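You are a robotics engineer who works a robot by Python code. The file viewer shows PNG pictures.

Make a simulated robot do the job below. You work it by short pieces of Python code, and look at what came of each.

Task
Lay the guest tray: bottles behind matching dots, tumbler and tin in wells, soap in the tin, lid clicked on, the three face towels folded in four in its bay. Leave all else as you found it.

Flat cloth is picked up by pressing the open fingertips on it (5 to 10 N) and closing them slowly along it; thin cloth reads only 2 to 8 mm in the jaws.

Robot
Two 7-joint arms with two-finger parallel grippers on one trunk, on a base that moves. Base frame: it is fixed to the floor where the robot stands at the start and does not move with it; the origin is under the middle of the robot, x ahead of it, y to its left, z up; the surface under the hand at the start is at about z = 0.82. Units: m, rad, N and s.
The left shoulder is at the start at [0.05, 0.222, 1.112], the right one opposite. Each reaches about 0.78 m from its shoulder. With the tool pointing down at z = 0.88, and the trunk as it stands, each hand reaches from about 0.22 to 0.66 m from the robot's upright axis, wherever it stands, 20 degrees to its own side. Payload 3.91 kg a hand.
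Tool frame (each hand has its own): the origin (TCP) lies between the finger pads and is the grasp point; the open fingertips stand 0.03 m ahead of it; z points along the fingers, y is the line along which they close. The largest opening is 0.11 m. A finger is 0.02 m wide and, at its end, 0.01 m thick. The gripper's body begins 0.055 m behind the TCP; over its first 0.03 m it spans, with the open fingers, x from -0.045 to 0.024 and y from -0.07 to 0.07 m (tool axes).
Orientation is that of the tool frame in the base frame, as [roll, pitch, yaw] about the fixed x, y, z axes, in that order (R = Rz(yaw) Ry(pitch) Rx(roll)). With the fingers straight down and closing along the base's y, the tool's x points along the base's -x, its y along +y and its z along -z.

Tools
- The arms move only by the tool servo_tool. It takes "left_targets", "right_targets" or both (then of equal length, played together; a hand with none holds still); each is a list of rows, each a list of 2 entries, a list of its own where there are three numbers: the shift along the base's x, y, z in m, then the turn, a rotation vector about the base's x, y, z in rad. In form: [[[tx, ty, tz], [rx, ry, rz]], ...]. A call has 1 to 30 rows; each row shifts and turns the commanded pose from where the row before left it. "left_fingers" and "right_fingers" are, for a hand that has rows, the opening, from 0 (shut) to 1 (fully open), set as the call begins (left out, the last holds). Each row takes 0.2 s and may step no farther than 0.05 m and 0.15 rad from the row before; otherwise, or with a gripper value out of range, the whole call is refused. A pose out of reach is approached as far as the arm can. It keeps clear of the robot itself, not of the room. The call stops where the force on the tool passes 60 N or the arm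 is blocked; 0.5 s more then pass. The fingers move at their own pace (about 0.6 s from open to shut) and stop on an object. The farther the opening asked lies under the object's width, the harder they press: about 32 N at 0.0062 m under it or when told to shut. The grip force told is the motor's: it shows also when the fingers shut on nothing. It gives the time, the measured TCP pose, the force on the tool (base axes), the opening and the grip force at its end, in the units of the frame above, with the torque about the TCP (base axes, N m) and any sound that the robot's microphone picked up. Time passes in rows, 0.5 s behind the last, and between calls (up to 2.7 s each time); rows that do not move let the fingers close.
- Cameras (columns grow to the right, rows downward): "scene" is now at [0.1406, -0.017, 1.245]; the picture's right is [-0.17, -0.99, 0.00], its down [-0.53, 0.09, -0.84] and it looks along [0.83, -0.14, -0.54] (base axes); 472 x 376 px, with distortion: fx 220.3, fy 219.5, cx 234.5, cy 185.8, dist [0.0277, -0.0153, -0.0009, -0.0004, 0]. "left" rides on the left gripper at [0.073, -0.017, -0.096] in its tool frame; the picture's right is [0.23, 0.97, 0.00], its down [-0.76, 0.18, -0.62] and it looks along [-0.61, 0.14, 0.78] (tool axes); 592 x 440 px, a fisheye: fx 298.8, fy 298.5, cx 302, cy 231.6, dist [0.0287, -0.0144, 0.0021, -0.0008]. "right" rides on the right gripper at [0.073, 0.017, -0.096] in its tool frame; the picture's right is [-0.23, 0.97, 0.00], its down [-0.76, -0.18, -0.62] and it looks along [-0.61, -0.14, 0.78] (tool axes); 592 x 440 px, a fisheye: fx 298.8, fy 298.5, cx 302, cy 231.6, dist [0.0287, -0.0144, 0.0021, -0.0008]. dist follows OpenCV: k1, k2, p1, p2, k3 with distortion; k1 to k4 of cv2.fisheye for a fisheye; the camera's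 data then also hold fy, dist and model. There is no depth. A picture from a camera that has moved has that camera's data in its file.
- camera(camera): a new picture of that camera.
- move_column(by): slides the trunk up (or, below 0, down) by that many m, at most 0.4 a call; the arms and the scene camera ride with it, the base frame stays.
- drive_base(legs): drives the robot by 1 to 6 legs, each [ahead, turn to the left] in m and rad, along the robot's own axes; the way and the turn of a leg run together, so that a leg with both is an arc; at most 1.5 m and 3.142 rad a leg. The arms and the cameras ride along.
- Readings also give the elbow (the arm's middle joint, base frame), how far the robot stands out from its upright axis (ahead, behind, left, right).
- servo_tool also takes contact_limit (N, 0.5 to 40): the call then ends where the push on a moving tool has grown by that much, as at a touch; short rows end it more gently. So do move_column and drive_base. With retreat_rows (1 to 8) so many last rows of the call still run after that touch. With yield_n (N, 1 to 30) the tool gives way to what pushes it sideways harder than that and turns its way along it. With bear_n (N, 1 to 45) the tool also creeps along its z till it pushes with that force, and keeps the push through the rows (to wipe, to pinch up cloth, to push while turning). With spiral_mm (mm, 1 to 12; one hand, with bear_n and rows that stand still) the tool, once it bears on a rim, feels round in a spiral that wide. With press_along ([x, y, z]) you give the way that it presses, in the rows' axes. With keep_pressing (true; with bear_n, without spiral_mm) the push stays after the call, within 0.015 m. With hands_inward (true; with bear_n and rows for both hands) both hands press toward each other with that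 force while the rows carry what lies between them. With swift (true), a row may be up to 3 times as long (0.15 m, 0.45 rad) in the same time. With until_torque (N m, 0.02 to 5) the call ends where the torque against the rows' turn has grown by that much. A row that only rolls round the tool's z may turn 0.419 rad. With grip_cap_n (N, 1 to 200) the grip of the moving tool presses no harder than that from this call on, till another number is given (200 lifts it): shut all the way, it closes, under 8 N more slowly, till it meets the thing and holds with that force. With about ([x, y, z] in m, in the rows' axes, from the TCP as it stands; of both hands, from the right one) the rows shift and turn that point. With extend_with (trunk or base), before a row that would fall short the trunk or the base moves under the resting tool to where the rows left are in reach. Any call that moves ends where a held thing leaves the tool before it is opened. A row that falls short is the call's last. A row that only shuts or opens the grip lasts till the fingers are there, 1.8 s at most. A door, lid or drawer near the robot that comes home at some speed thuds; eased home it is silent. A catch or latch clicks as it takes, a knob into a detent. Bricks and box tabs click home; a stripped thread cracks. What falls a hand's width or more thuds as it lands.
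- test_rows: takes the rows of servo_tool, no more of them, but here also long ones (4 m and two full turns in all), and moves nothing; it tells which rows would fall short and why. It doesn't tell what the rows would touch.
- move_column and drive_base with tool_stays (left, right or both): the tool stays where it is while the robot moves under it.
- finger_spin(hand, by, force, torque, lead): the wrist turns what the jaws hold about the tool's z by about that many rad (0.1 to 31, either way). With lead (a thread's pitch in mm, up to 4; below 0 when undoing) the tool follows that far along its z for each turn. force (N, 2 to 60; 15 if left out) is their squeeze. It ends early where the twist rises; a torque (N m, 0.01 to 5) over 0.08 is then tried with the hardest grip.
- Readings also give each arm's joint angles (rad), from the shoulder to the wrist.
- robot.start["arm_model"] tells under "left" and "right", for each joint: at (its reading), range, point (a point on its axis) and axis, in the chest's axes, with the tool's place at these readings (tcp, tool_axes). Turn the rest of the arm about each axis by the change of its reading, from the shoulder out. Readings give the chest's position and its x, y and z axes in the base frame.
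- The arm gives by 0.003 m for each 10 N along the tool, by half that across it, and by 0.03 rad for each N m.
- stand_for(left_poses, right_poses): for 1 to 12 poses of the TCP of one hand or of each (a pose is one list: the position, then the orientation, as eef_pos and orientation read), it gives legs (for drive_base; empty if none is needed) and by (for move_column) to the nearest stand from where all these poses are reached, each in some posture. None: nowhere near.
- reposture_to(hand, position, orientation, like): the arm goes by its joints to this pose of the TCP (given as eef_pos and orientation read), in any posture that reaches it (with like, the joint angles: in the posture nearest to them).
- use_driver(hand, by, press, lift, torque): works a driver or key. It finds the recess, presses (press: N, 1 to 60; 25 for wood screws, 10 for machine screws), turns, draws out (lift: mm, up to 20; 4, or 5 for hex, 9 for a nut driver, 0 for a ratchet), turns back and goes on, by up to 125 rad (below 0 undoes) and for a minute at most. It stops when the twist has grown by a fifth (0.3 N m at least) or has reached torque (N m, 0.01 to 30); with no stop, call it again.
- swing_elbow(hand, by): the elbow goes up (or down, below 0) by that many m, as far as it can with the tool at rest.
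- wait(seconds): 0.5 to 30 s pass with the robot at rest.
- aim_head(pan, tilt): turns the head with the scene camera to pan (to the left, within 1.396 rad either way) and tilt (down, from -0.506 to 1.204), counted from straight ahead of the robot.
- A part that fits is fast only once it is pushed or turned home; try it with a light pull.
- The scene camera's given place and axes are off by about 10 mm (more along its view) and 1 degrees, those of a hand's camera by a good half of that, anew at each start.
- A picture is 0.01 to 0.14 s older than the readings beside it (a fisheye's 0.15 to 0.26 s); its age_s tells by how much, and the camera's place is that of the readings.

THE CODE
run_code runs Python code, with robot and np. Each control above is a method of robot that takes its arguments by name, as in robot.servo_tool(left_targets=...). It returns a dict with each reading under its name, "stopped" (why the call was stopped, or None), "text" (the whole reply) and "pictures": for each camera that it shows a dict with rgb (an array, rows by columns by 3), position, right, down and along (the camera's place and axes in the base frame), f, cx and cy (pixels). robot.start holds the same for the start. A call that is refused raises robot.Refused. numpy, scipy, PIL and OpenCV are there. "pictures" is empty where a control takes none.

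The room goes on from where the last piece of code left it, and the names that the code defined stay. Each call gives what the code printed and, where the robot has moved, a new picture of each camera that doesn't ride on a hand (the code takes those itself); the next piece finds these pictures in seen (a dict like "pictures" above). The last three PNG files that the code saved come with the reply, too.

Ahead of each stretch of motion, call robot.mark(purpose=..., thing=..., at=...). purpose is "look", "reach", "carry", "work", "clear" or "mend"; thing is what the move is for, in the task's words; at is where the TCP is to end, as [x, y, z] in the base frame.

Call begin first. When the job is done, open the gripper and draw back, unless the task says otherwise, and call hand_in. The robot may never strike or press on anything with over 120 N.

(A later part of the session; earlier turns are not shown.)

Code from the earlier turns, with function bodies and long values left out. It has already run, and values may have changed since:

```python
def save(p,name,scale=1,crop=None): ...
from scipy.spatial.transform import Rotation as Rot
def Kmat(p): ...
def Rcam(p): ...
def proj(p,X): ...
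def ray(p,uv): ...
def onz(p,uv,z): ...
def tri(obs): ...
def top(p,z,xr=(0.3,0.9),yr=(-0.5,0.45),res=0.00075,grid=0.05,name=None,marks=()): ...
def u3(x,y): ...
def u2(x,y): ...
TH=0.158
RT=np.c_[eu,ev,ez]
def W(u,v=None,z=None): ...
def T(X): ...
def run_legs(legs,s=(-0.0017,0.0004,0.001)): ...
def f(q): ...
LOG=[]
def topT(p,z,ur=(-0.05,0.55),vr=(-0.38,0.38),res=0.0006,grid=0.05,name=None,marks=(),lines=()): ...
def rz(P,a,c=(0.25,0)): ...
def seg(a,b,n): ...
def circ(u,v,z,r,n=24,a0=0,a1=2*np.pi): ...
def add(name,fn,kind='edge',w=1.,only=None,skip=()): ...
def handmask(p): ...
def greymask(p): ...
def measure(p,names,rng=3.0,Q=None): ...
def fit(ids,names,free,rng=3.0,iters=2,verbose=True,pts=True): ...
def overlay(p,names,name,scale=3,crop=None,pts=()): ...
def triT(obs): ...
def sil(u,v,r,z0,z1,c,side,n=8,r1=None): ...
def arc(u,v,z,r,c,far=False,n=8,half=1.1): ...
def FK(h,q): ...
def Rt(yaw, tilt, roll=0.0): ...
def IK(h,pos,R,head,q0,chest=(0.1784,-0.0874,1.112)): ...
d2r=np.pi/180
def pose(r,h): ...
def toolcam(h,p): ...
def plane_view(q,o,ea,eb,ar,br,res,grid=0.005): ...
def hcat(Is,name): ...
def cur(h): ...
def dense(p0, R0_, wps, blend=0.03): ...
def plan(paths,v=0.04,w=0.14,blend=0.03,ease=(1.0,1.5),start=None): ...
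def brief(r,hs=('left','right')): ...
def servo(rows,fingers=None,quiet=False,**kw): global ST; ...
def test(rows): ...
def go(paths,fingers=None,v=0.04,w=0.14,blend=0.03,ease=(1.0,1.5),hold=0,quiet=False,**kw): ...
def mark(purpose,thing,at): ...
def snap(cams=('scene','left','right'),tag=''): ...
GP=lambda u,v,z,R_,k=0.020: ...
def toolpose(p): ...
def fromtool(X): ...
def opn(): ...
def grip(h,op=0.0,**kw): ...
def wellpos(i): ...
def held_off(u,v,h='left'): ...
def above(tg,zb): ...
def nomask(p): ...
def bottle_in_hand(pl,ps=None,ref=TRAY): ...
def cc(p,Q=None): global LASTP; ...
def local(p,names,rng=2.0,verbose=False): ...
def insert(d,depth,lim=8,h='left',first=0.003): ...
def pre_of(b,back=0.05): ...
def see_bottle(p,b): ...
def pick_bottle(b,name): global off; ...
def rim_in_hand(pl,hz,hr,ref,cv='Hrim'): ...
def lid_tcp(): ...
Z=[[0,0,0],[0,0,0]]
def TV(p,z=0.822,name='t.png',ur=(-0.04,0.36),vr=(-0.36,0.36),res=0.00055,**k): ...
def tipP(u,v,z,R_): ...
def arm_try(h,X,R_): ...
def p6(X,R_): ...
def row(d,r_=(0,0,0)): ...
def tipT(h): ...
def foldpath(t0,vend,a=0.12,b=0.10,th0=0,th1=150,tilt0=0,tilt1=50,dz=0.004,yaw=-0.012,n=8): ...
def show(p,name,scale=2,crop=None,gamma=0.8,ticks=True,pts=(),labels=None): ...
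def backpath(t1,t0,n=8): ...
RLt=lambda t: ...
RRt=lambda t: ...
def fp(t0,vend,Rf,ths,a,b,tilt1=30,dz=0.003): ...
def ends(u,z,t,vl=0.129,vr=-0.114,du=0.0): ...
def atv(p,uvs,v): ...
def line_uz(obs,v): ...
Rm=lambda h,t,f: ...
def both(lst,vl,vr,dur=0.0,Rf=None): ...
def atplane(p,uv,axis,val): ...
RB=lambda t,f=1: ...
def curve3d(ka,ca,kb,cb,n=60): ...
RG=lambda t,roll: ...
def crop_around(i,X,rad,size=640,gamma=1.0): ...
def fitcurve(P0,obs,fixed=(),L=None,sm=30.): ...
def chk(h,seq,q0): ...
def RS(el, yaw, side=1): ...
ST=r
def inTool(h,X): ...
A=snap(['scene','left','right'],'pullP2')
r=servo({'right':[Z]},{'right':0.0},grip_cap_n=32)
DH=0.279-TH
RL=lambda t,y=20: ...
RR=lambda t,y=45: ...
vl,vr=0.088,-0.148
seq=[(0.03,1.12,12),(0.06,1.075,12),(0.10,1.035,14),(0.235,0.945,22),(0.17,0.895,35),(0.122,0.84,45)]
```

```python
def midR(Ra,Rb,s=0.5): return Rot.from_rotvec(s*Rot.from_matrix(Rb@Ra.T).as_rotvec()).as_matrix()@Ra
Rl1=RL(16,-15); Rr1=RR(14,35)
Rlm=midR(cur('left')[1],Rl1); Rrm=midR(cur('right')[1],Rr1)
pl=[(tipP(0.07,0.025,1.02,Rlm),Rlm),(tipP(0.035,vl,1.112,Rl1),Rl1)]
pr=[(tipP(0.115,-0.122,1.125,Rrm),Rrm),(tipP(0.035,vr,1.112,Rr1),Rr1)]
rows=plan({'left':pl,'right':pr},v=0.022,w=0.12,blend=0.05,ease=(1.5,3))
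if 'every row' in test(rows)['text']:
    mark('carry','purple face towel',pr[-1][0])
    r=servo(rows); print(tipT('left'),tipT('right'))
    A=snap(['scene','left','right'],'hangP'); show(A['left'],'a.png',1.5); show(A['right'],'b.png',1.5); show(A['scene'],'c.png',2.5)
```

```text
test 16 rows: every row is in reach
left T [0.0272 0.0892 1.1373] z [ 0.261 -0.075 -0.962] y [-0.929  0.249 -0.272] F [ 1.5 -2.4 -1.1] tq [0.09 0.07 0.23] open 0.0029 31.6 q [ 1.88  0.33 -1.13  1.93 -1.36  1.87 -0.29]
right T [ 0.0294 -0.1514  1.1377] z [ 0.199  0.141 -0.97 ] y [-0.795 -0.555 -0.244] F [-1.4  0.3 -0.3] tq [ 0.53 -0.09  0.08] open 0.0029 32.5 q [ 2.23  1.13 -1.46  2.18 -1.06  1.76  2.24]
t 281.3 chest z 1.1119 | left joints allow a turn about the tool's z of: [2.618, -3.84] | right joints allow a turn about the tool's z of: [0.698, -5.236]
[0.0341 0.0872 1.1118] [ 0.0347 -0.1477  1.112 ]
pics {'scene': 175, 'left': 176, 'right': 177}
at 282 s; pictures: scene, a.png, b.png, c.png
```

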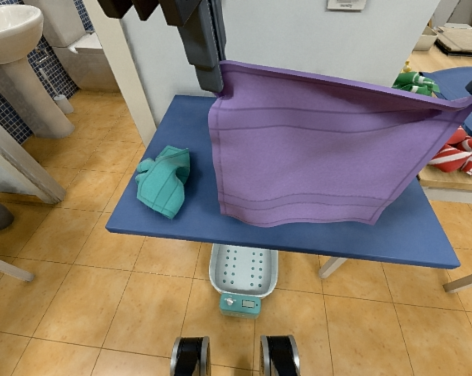

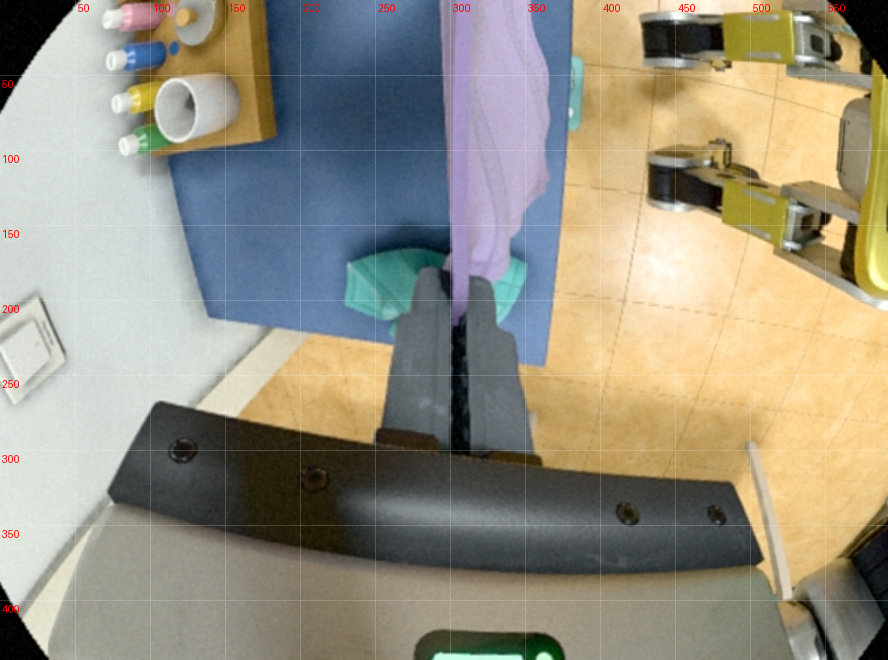

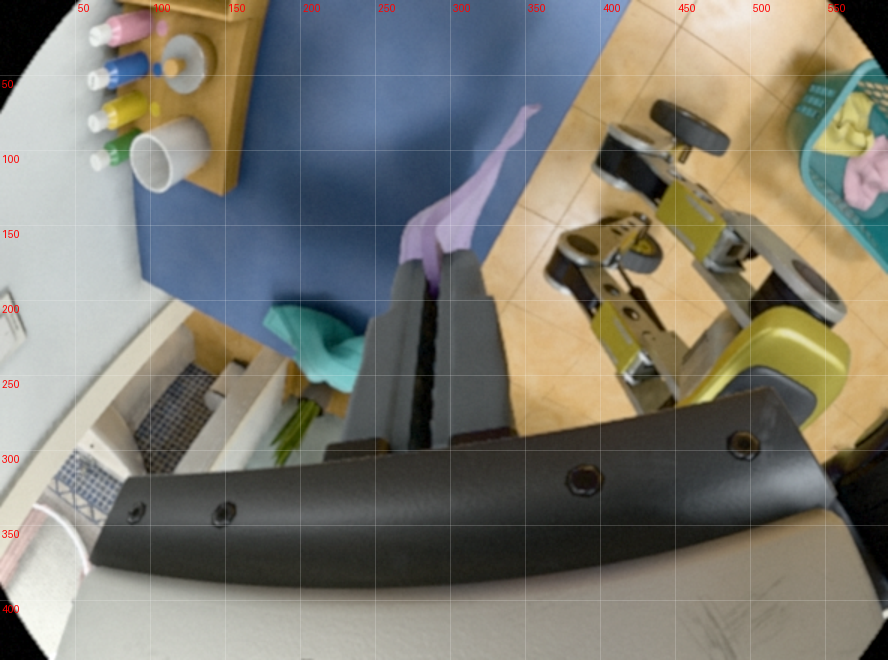

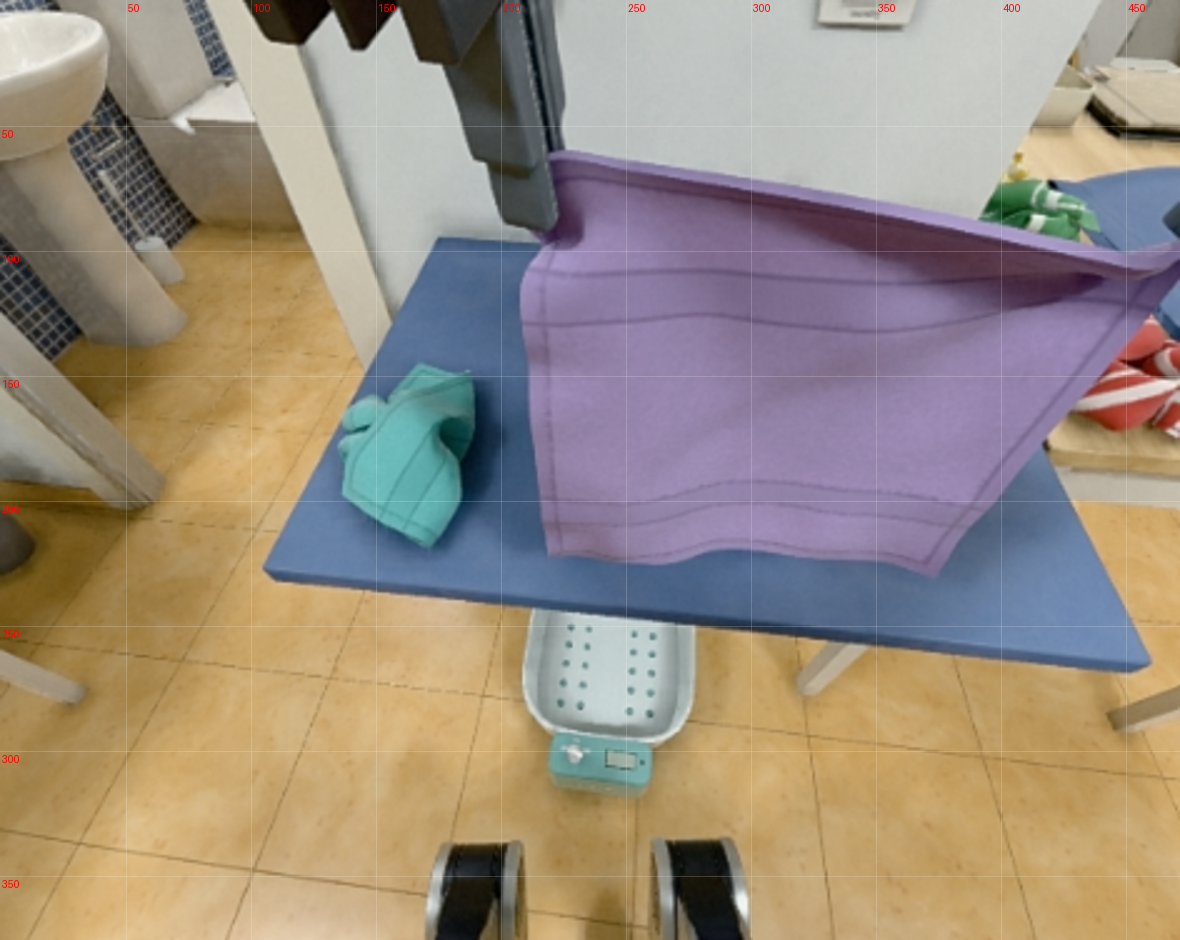

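```python
A=snap(['scene','left','right'],'hangP2')
hcat([show(A['left'],None,4,crop=(280,0,400,210)),show(A['right'],None,4,crop=(250,20,400,230))],'a.png'); show(A['scene'],'b.png',4,crop=(190,40,472,250))
```

```text
pics {'scene': 178, 'left': 179, 'right': 180}
at 284 s; pictures: a.png, b.png
```

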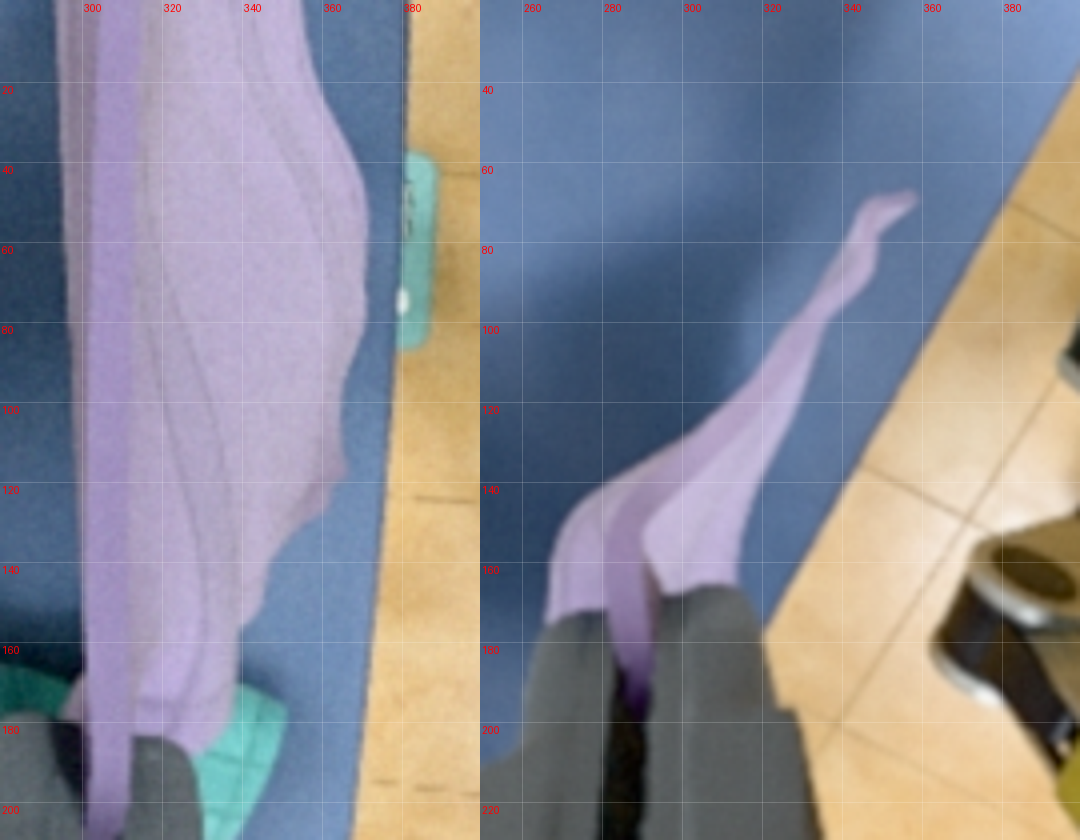

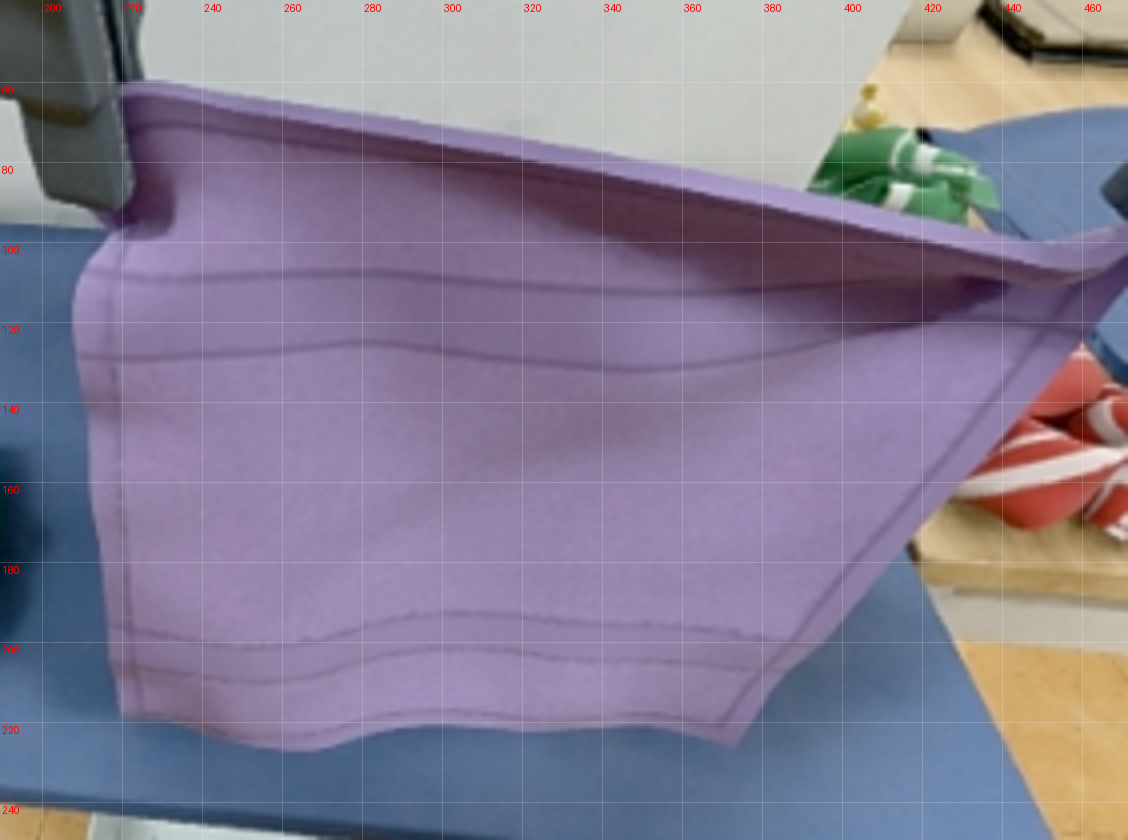

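```python
print('C',triT([(178,(219.5,219)),(179,(366,117))]))
print('D',triT([(178,(373.5,226)),(180,(358.5,68.5))]))
```

```text
C (array([0.0179, 0.0918, 0.8804]), [[0.1, 0.0], [-0.0, 0.2]])
D (array([ 0.0318, -0.166 ,  0.88  ]), [[-0.3, -0.3], [0.5, -0.1]])
at 284 s; pictures: none, as the robot has not moved
```

```python
def bothPR(lst,vl,vr):
    out={'left':[],'right':[]}
    for (u,z,t,yl,yr) in lst:
        ul,ur=(u if isinstance(u,tuple) else (u,u))
        out['left'].append((tipP(ul,vl,z,RL(t,yl)),RL(t,yl))); out['right'].append((tipP(ur,vr,z,RR(t,yr)),RR(t,yr)))
    return out
paths=bothPR([(0.06,1.068,15,-10,35),(0.098,1.04,16,-5,36),(0.228,0.928,22,8,40)],0.088,-0.148)
rows=plan(paths,v=0.018,w=0.1,blend=0.02,ease=(1.5,2))
if 'every row' in test(rows)['text']:
    mark('work','purple face towel',paths['right'][-1][0])
    r=servo(rows); print(tipT('left'),tipT('right'))
    A=snap(['scene','left','right'],'farP'); show(A['left'],'a.png',1.5); show(A['right'],'b.png',1.5); show(A['scene'],'c.png',4,crop=(170,70,430,260))
```

```text
test 17 rows: every row is in reach
left T [0.2184 0.0879 0.9522] z [ 0.37   0.054 -0.927] y [-0.919 -0.122 -0.374] F [-0.4 -1.7 -0.2] tq [ 0.02 -0.04  0.17] open 0.0029 32.2 q [ 1.65  0.19 -1.63  1.44 -1.86  1.43 -0.28]
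right T [ 0.2202 -0.154   0.9526] z [ 0.283  0.237 -0.929] y [-0.709 -0.601 -0.37 ] F [ 0.7 -0.4  1.2] tq [0.28 0.48 0.06] open 0.0029 32.4 q [ 1.72  1.03 -1.71  1.79 -1.57  1.17  1.76]
t 287.9 chest z 1.1129 | left joints allow a turn about the tool's z of: [2.618, -3.665] | right joints allow a turn about the tool's z of: [1.222, -4.712]
[0.2282 0.0894 0.9276] [ 0.2277 -0.1477  0.928 ]
pics {'scene': 181, 'left': 182, 'right': 183}
at 288 s; pictures: scene, a.png, b.png, c.png
```

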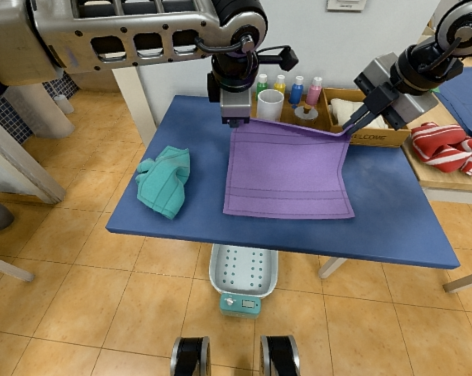

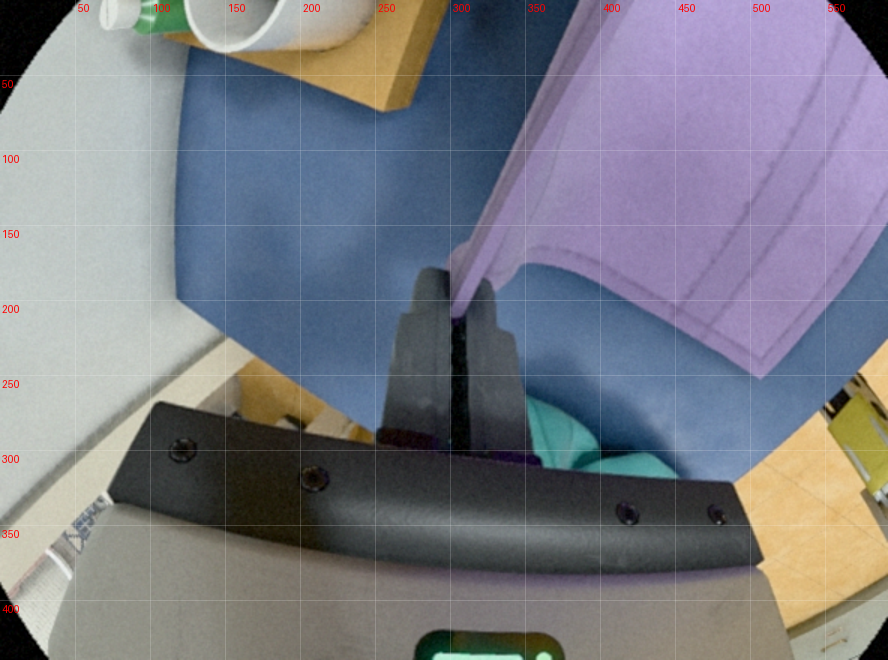

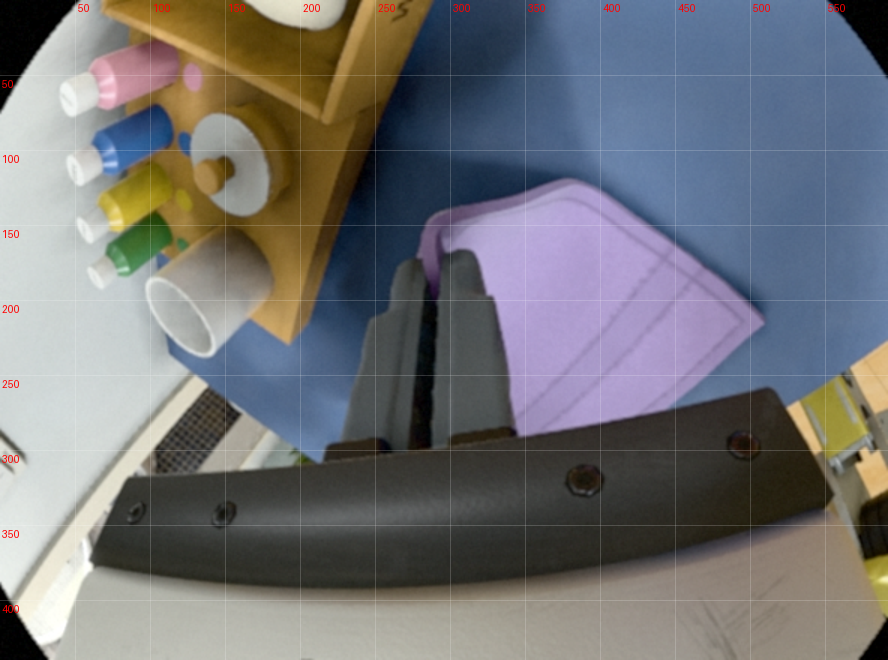

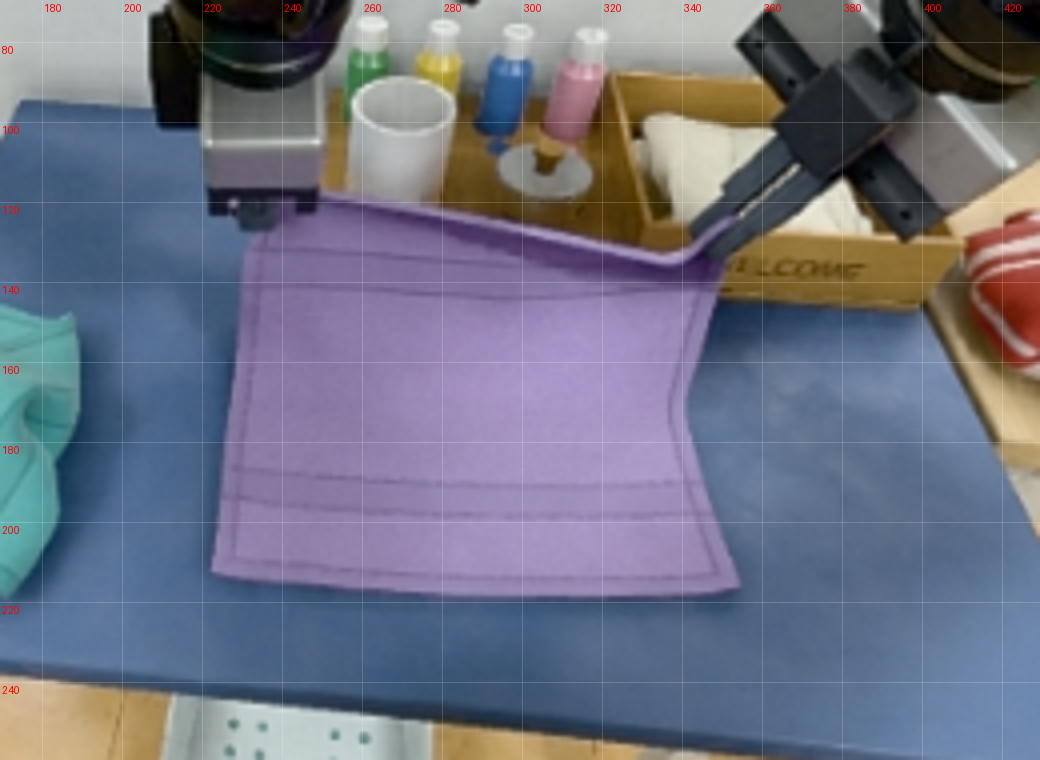

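```python
print('C',triT([(181,(222.5,212.5)),(182,(507.5,252.5))]))
print('D',triT([(181,(354,216.5)),(183,(509.5,215.5))]))
print(atplane(LOG[181],np.array([[222.5,212.5],[354,216.5],[290,218.5]]),2,0.824))
print(atplane(LOG[182],np.array([[507.5,252.5],[420,202]]),2,0.824),atplane(LOG[183],np.array([[509.5,215.5],[400,131]]),2,0.824))
hcat([show(LOG[175],None,10,crop=(190,45,250,125)),show(LOG[181],None,14,crop=(325,105,375,150)),show(LOG[172],None,10,crop=(350,0,410,45))],'a.png')
```

```text
C (array([0.0624, 0.0945, 0.8289]), [[0.4, 0.1], [-0.6, 0.6]])
D (array([ 0.0794, -0.1678,  0.8294]), [[0.4, 0.2], [-1.0, 0.1]])
[[ 0.0655  0.0958  0.824 ]
 [ 0.0833 -0.17    0.824 ]
 [ 0.0654 -0.0416  0.824 ]]
[[0.0592 0.0956 0.824 ]
 [0.1536 0.1008 0.824 ]] [[ 0.0751 -0.1665  0.824 ]
 [ 0.1911 -0.1612  0.824 ]]
at 288 s; pictures: a.png
```

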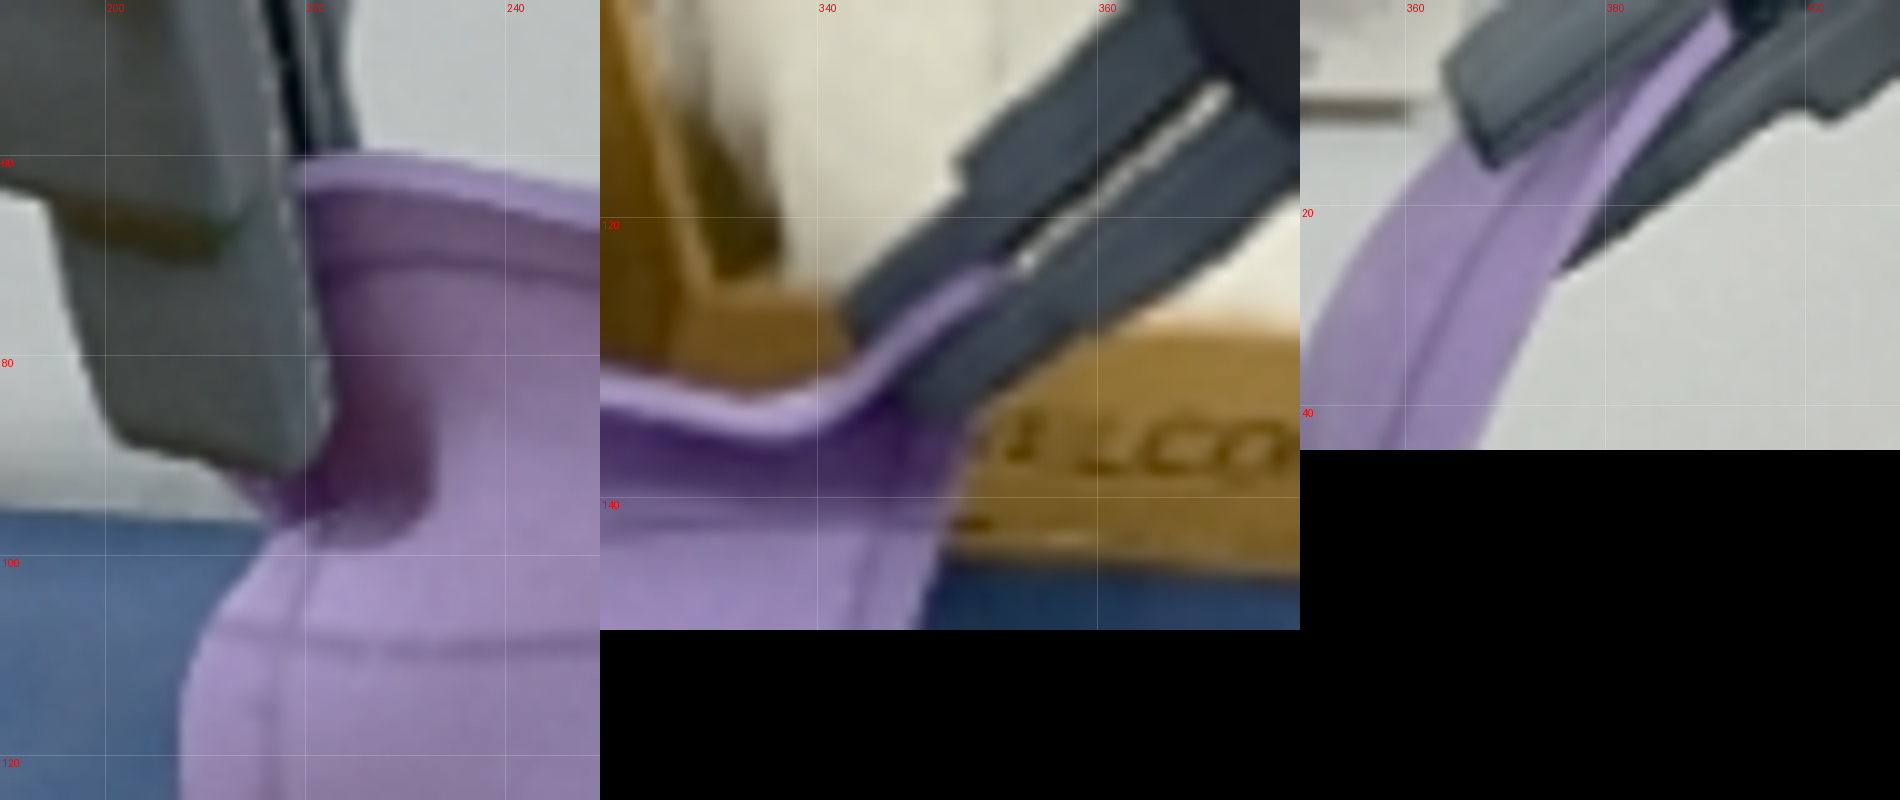

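```python
L=[(0.19,0.088,0.926,27,12),(0.135,0.087,0.898,35,16),(0.098,0.086,0.864,42,20),(0.079,0.085,0.841,45,20)]
Rr_=[(0.198,-0.150,0.926,27,42),(0.15,-0.153,0.898,35,44),(0.116,-0.156,0.864,42,45),(0.097,-0.157,0.841,45,45)]
paths={'left':[(tipP(u,v,z,RL(t,y)),RL(t,y)) for u,v,z,t,y in L],'right':[(tipP(u,v,z,RR(t,y)),RR(t,y)) for u,v,z,t,y in Rr_]}
rows=plan(paths,v=0.016,w=0.1,blend=0.02,ease=(1.5,2))
if 'every row' in test(rows)['text']:
    mark('work','purple face towel',paths['right'][-1][0])
    r=servo(rows); print(tipT('left'),tipT('right'))
    A=snap(['scene','left','right'],'retP'); show(A['left'],'a.png',1.5); show(A['right'],'b.png',1.5); show(A['scene'],'c.png',4,crop=(170,70,430,260))
```

```text
test 14 rows: every row is in reach
left T [0.0615 0.078  0.8597] z [ 0.666  0.242 -0.706] y [-0.66  -0.25  -0.709] F [ 1.1  0.2 -0.7] tq [-0.06  0.24  0.1 ] open 0.0029 32.4 q [ 1.57  0.04 -2.    2.06 -2.35  1.75  0.79]
right T [ 0.0837 -0.1699  0.8601] z [ 0.503  0.497 -0.707] y [-0.503 -0.497 -0.707] F [ 0.9 -1.3  4.2] tq [0.09 0.64 0.19] open 0.0029 31.5 q [ 1.4   1.56 -1.92  2.35 -2.28  0.46  2.01]
t 291.1 chest z 1.1125 | left joints allow a turn about the tool's z of: [3.142, -2.618] | right joints allow a turn about the tool's z of: [0.873, -4.887]
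[0.0792 0.0844 0.841 ] [ 0.097  -0.1567  0.8414]
pics {'scene': 184, 'left': 185, 'right': 186}
at 291 s; pictures: scene, a.png, b.png, c.png
```

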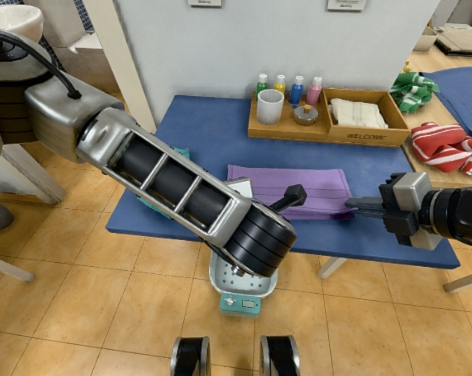

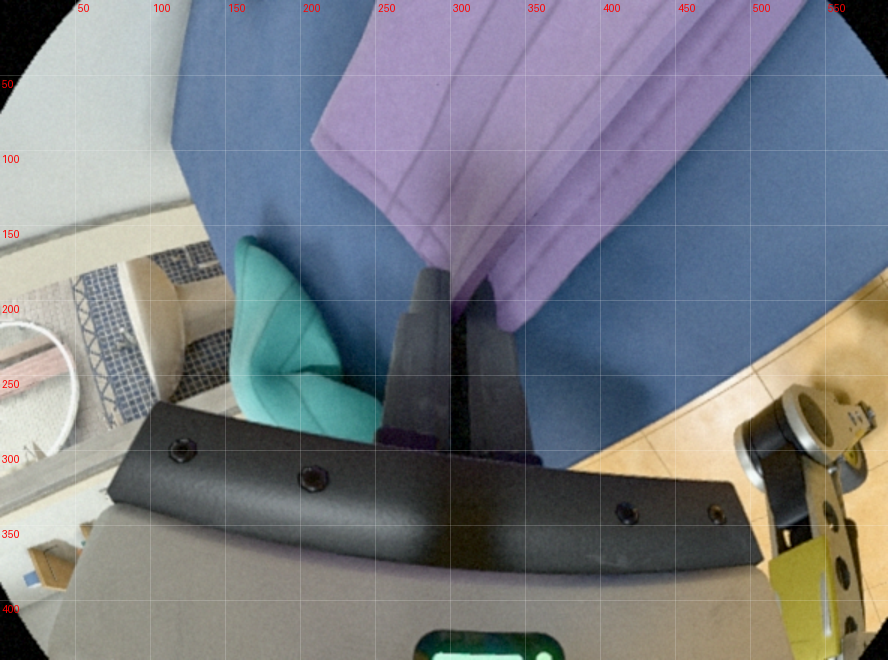

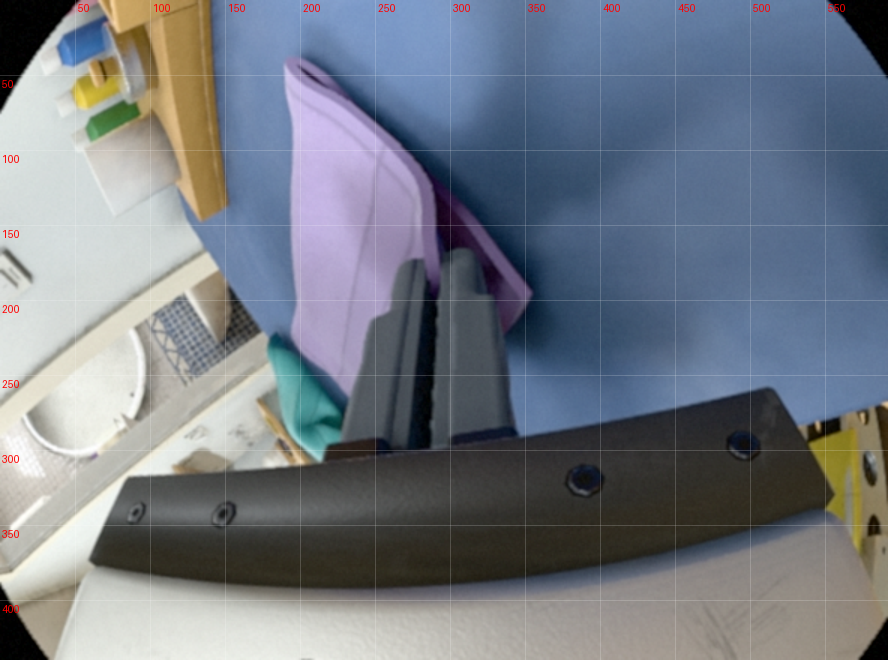

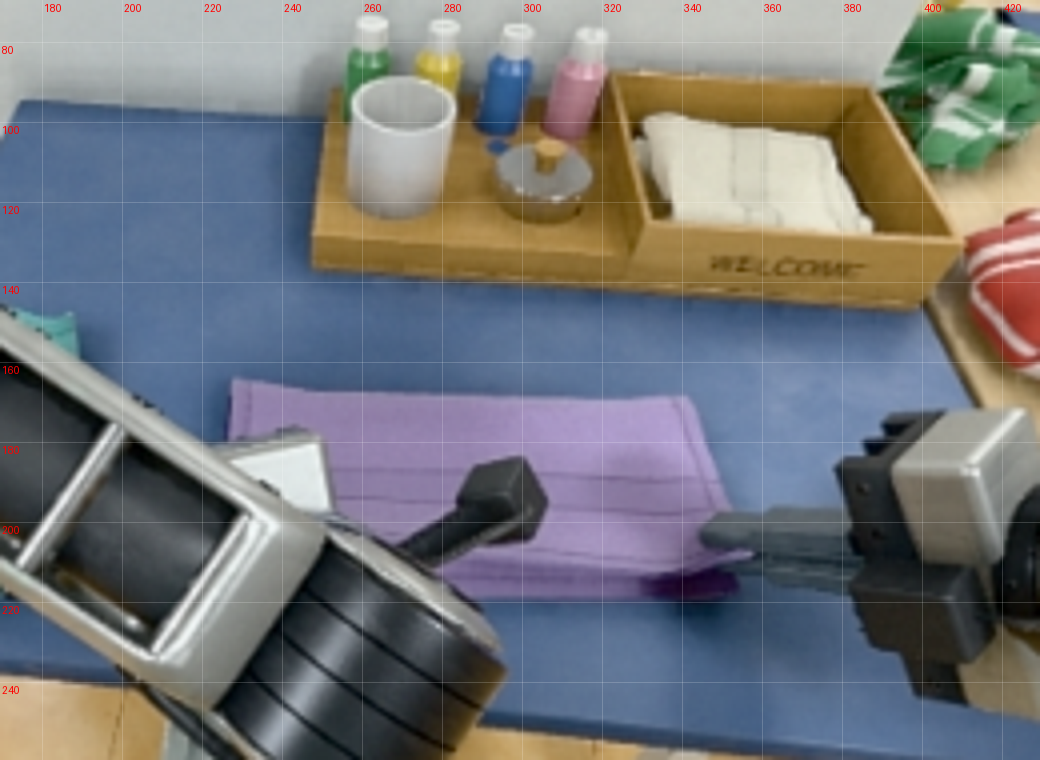

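```python
paths={}
for h,y in(('left',20),('right',45)):
    p_,R_=cur(h); hd=np.array([np.cos(y*d2r),np.sin(y*d2r),0])
    paths[h]=[(p_+(-0.003*hd+[0,0,0.004])@RT.T,R_),(p_+(-0.026*hd+[0,0,0.007])@RT.T,R_),(p_+(-0.034*hd+[0,0,0.04])@RT.T,R_)]
rows=plan(paths,v=0.014,blend=0.008,ease=(2.5,1))
if 'every row' in test(rows)['text']:
    mark('clear','purple face towel',paths['right'][-1][0])
    r=servo(rows,{'left':0.018,'right':0.018})
    A=snap(['scene','left','right'],'relP'); show(A['left'],'a.png',1.5); show(A['right'],'b.png',1.5); show(A['scene'],'c.png',4,crop=(170,70,430,260))
```

```text
test 7 rows: every row is in reach
left T [0.0302 0.067  0.8998] z [ 0.666  0.242 -0.706] y [-0.66  -0.25  -0.709] F [-0.4  0.4 -0.8] tq [-0.02 -0.02  0.11] open 0.0177 0.0 q [ 1.78 -0.06 -1.99  2.16 -2.13  1.73  0.95]
right T [ 0.06   -0.1945  0.8997] z [ 0.501  0.501 -0.706] y [-0.503 -0.495 -0.709] F [ 0.2 -1.9 -0.2] tq [0.38 0.34 0.2 ] open 0.0179 0.0 q [ 1.41  1.76 -1.8   2.45 -1.93  0.52  1.68]
t 293.1 chest z 1.1138 | left joints allow a turn about the tool's z of: [3.316, -2.269] | right joints allow a turn about the tool's z of: [1.396, -4.712]
pics {'scene': 187, 'left': 188, 'right': 189}
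at 293 s; pictures: scene, a.png, b.png, c.png
```

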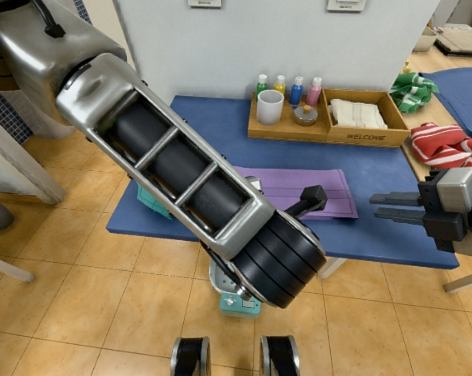

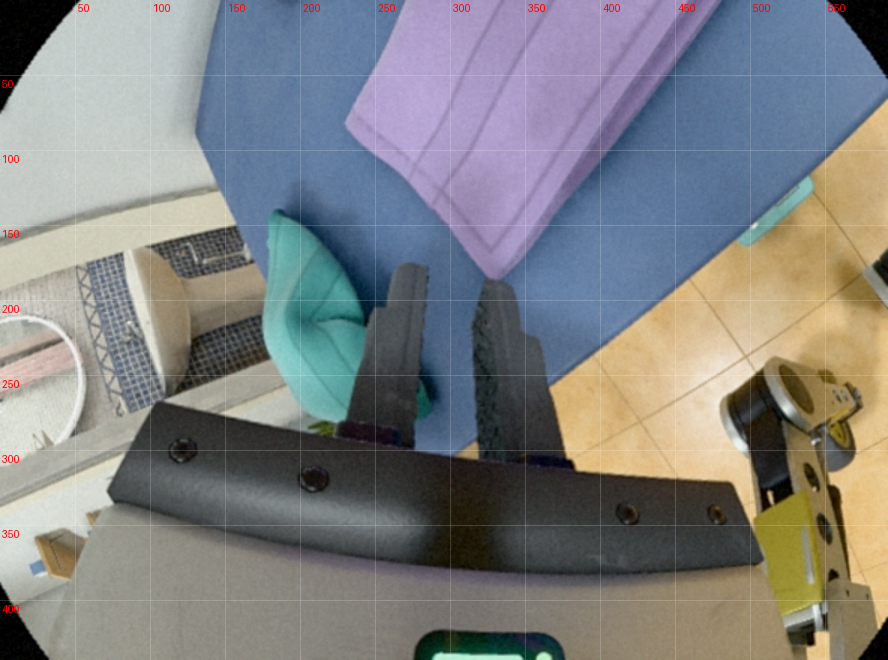

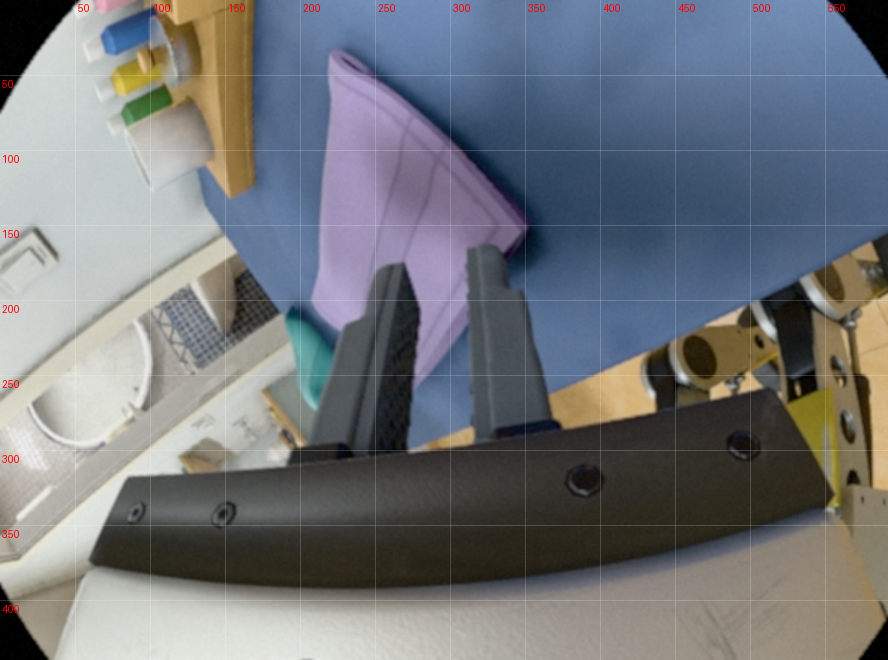

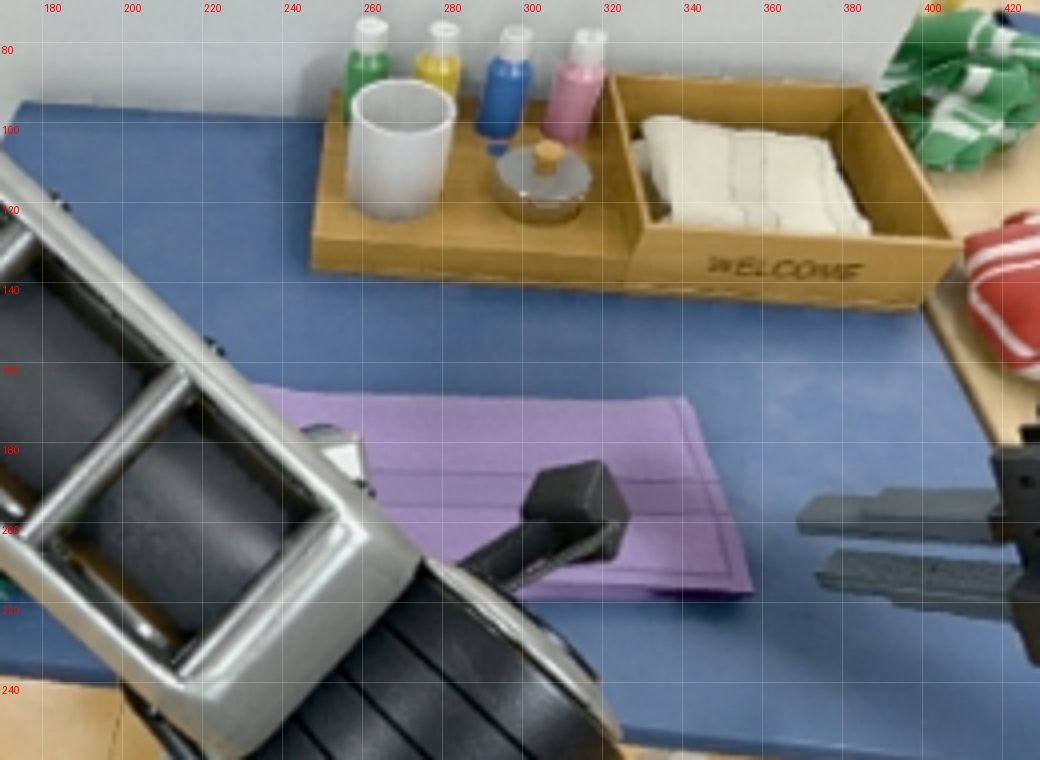

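```python
RM=Rt(0.06,0); RLn=Rt(0.0,8*d2r)
Rrm=midR(cur('right')[1],RM); Rlm=midR(cur('left')[1],RLn)
paths={'right':[(tipP(0.10,-0.11,0.905,Rrm),Rrm),(tipP(0.134,-0.036,0.885,RM),RM)],
       'left':[(tipP(0.05,0.16,0.95,Rlm),Rlm),(tipP(0.08,0.25,0.975,RLn),RLn)]}
rows=plan(paths,v=0.03,w=0.14,blend=0.04)
if 'every row' in test(rows)['text']:
    mark('reach','purple face towel',paths['right'][-1][0])
    r=servo(rows,{'left':0.046,'right':0.066})
    A=snap(['scene','left','right'],'midP'); show(A['left'],'a.png',2); TV(A['scene'],0.83,'b.png',ur=(0.0,0.3),vr=(-0.22,0.16),res=0.0004); show(A['right'],'c.png',1.5)
```

```text
test 12 rows: every row is in reach
right T [ 0.1333 -0.036   0.9121] z [-0.     0.002 -1.   ] y [ 0.06  -0.998 -0.002] F [ 0.8 -2.   0.3] tq [ 0.22  0.26 -0.06] open 0.0655 0.2 q [ 1.66  0.61 -1.71  1.81 -1.52  1.47  1.25]
left T [0.0759 0.2494 1.0016] z [ 0.141 -0.003 -0.99 ] y [-0.008 -1.     0.002] F [-0.8 -0.4 -1. ] tq [ 0.07 -0.14  0.02] open 0.0458 0.1 q [ 1.8   0.86 -1.57  2.04 -1.48  1.59  1.06]
t 296.1 chest z 1.1126 | left joints allow a turn about the tool's z of: [4.014, -1.92] | right joints allow a turn about the tool's z of: [1.745, -4.189]
pics {'scene': 190, 'left': 191, 'right': 192}
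at 296 s; pictures: scene, a.png, b.png, c.png
```

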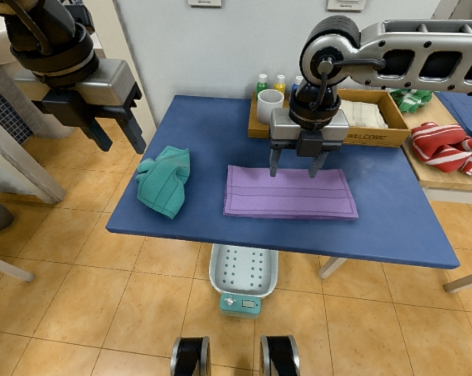

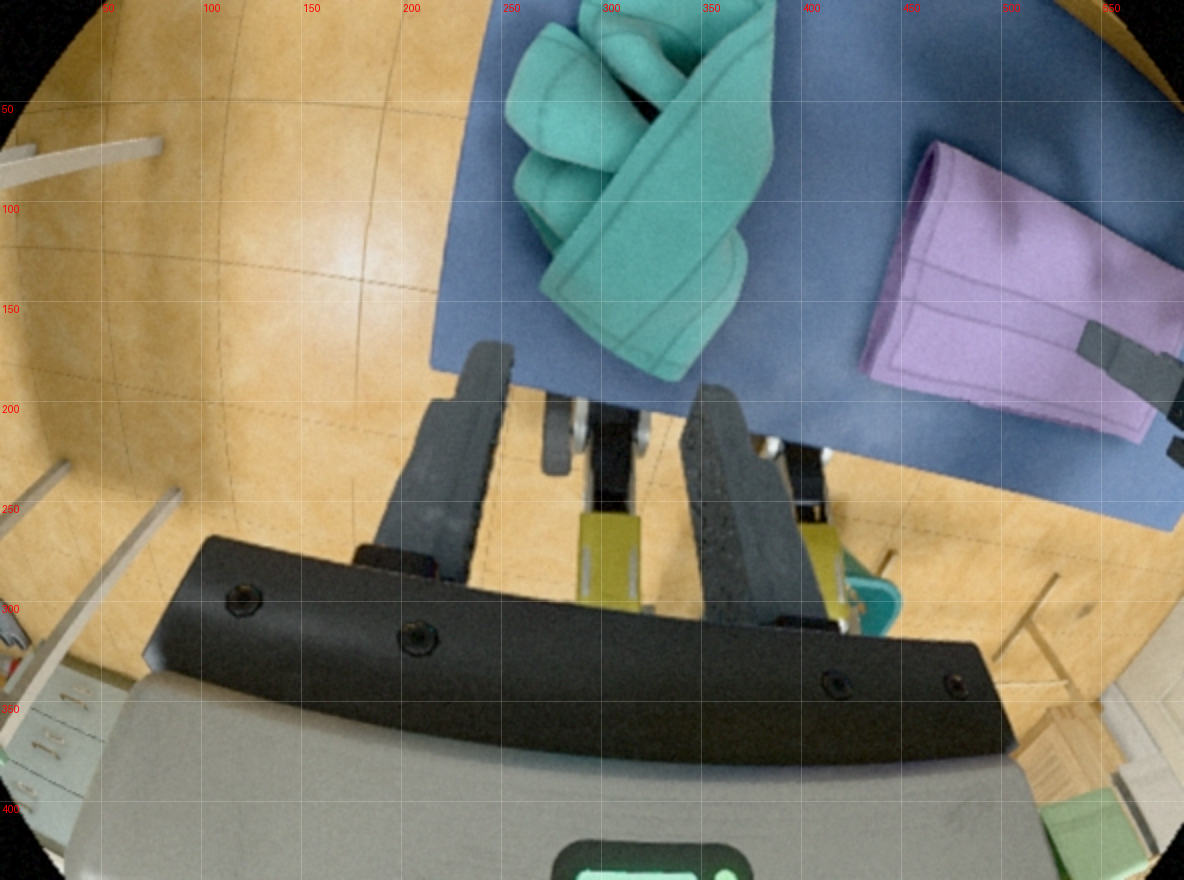

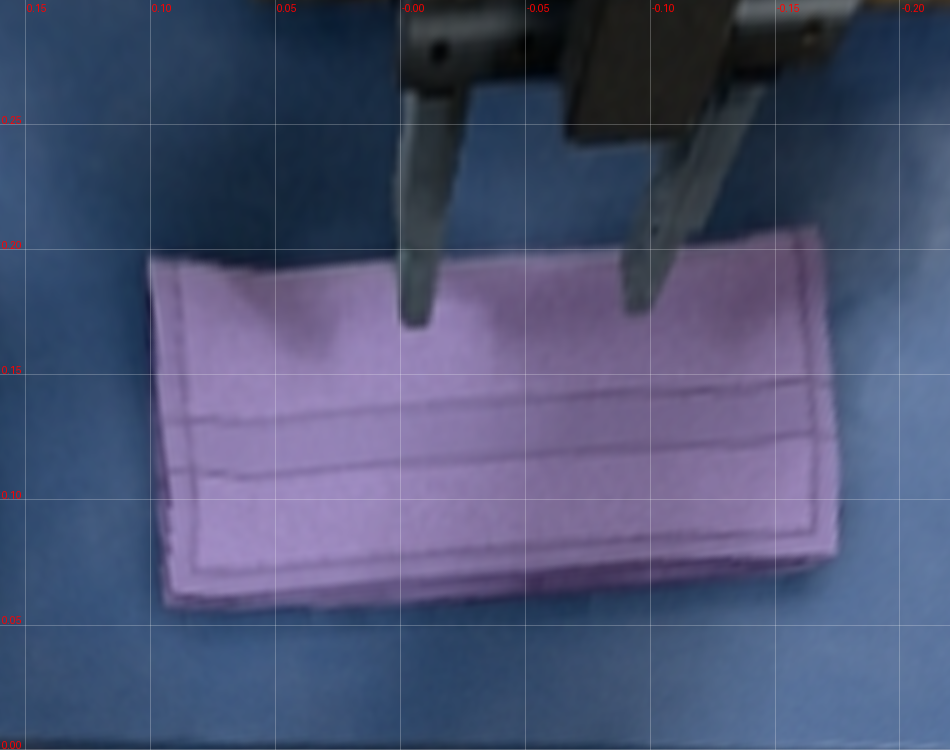

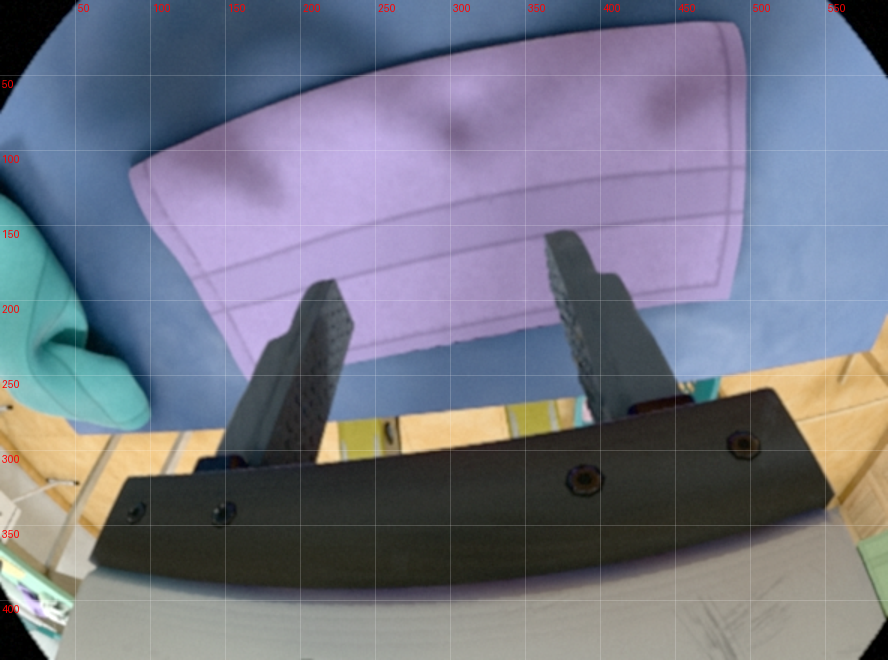

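```python
P=tipP(0.129,-0.036,0.832,RM)
mark('reach','purple face towel',P)
r=go({'right':[(P,RM)]},v=0.018,ease=(1,2))
mark('work','purple face towel',P)
r=servo({'right':[Z]*3},bear_n=9)
r=servo({'right':[Z]*8},{'right':0.0},bear_n=9,grip_cap_n=32); print(tipT('right'))
A=snap(['scene','right'],'pinchP'); show(A['right'],'a.png',2); show(A['scene'],'b.png',5,crop=(200,130,390,240))
```

```text
right T [ 0.1298 -0.0356  0.8587] z [-0.     0.004 -1.   ] y [ 0.06  -0.998 -0.004] F [-0.8  0.2  0.5] tq [-0.04  0.22  0.07] open 0.0655 0.1 q [ 1.56  0.6  -1.76  1.8  -1.63  1.38  1.26]
t 297.5 chest z 1.1127 | right joints allow a turn about the tool's z of: [1.745, -4.189]
right T [ 0.1297 -0.0357  0.8564] z [ 0.004  0.002 -1.   ] y [ 0.059 -0.998 -0.002] F [-2.2 -0.8  9. ] tq [-0.05  0.1  -0.03] open 0.0655 0.1 q [ 1.55  0.6  -1.76  1.8  -1.64  1.37  1.26]
t 298.3 chest z 1.1128 | right joints allow a turn about the tool's z of: [1.745, -4.189]
right T [ 0.1298 -0.0352  0.8563] z [ 0.01   0.004 -1.   ] y [ 0.065 -0.998 -0.004] F [-0.5 -3.2  8.7] tq [ 0.39 -0.14 -0.01] open 0.0112 30.1 q [ 1.55  0.6  -1.76  1.8  -1.64  1.37  1.26]
t 301.3 chest z 1.1126 | right joints allow a turn about the tool's z of: [1.745, -4.189]
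[ 0.13   -0.035   0.8298]
pics {'scene': 193, 'right': 194}
at 301 s; pictures: scene, a.png, b.png
```

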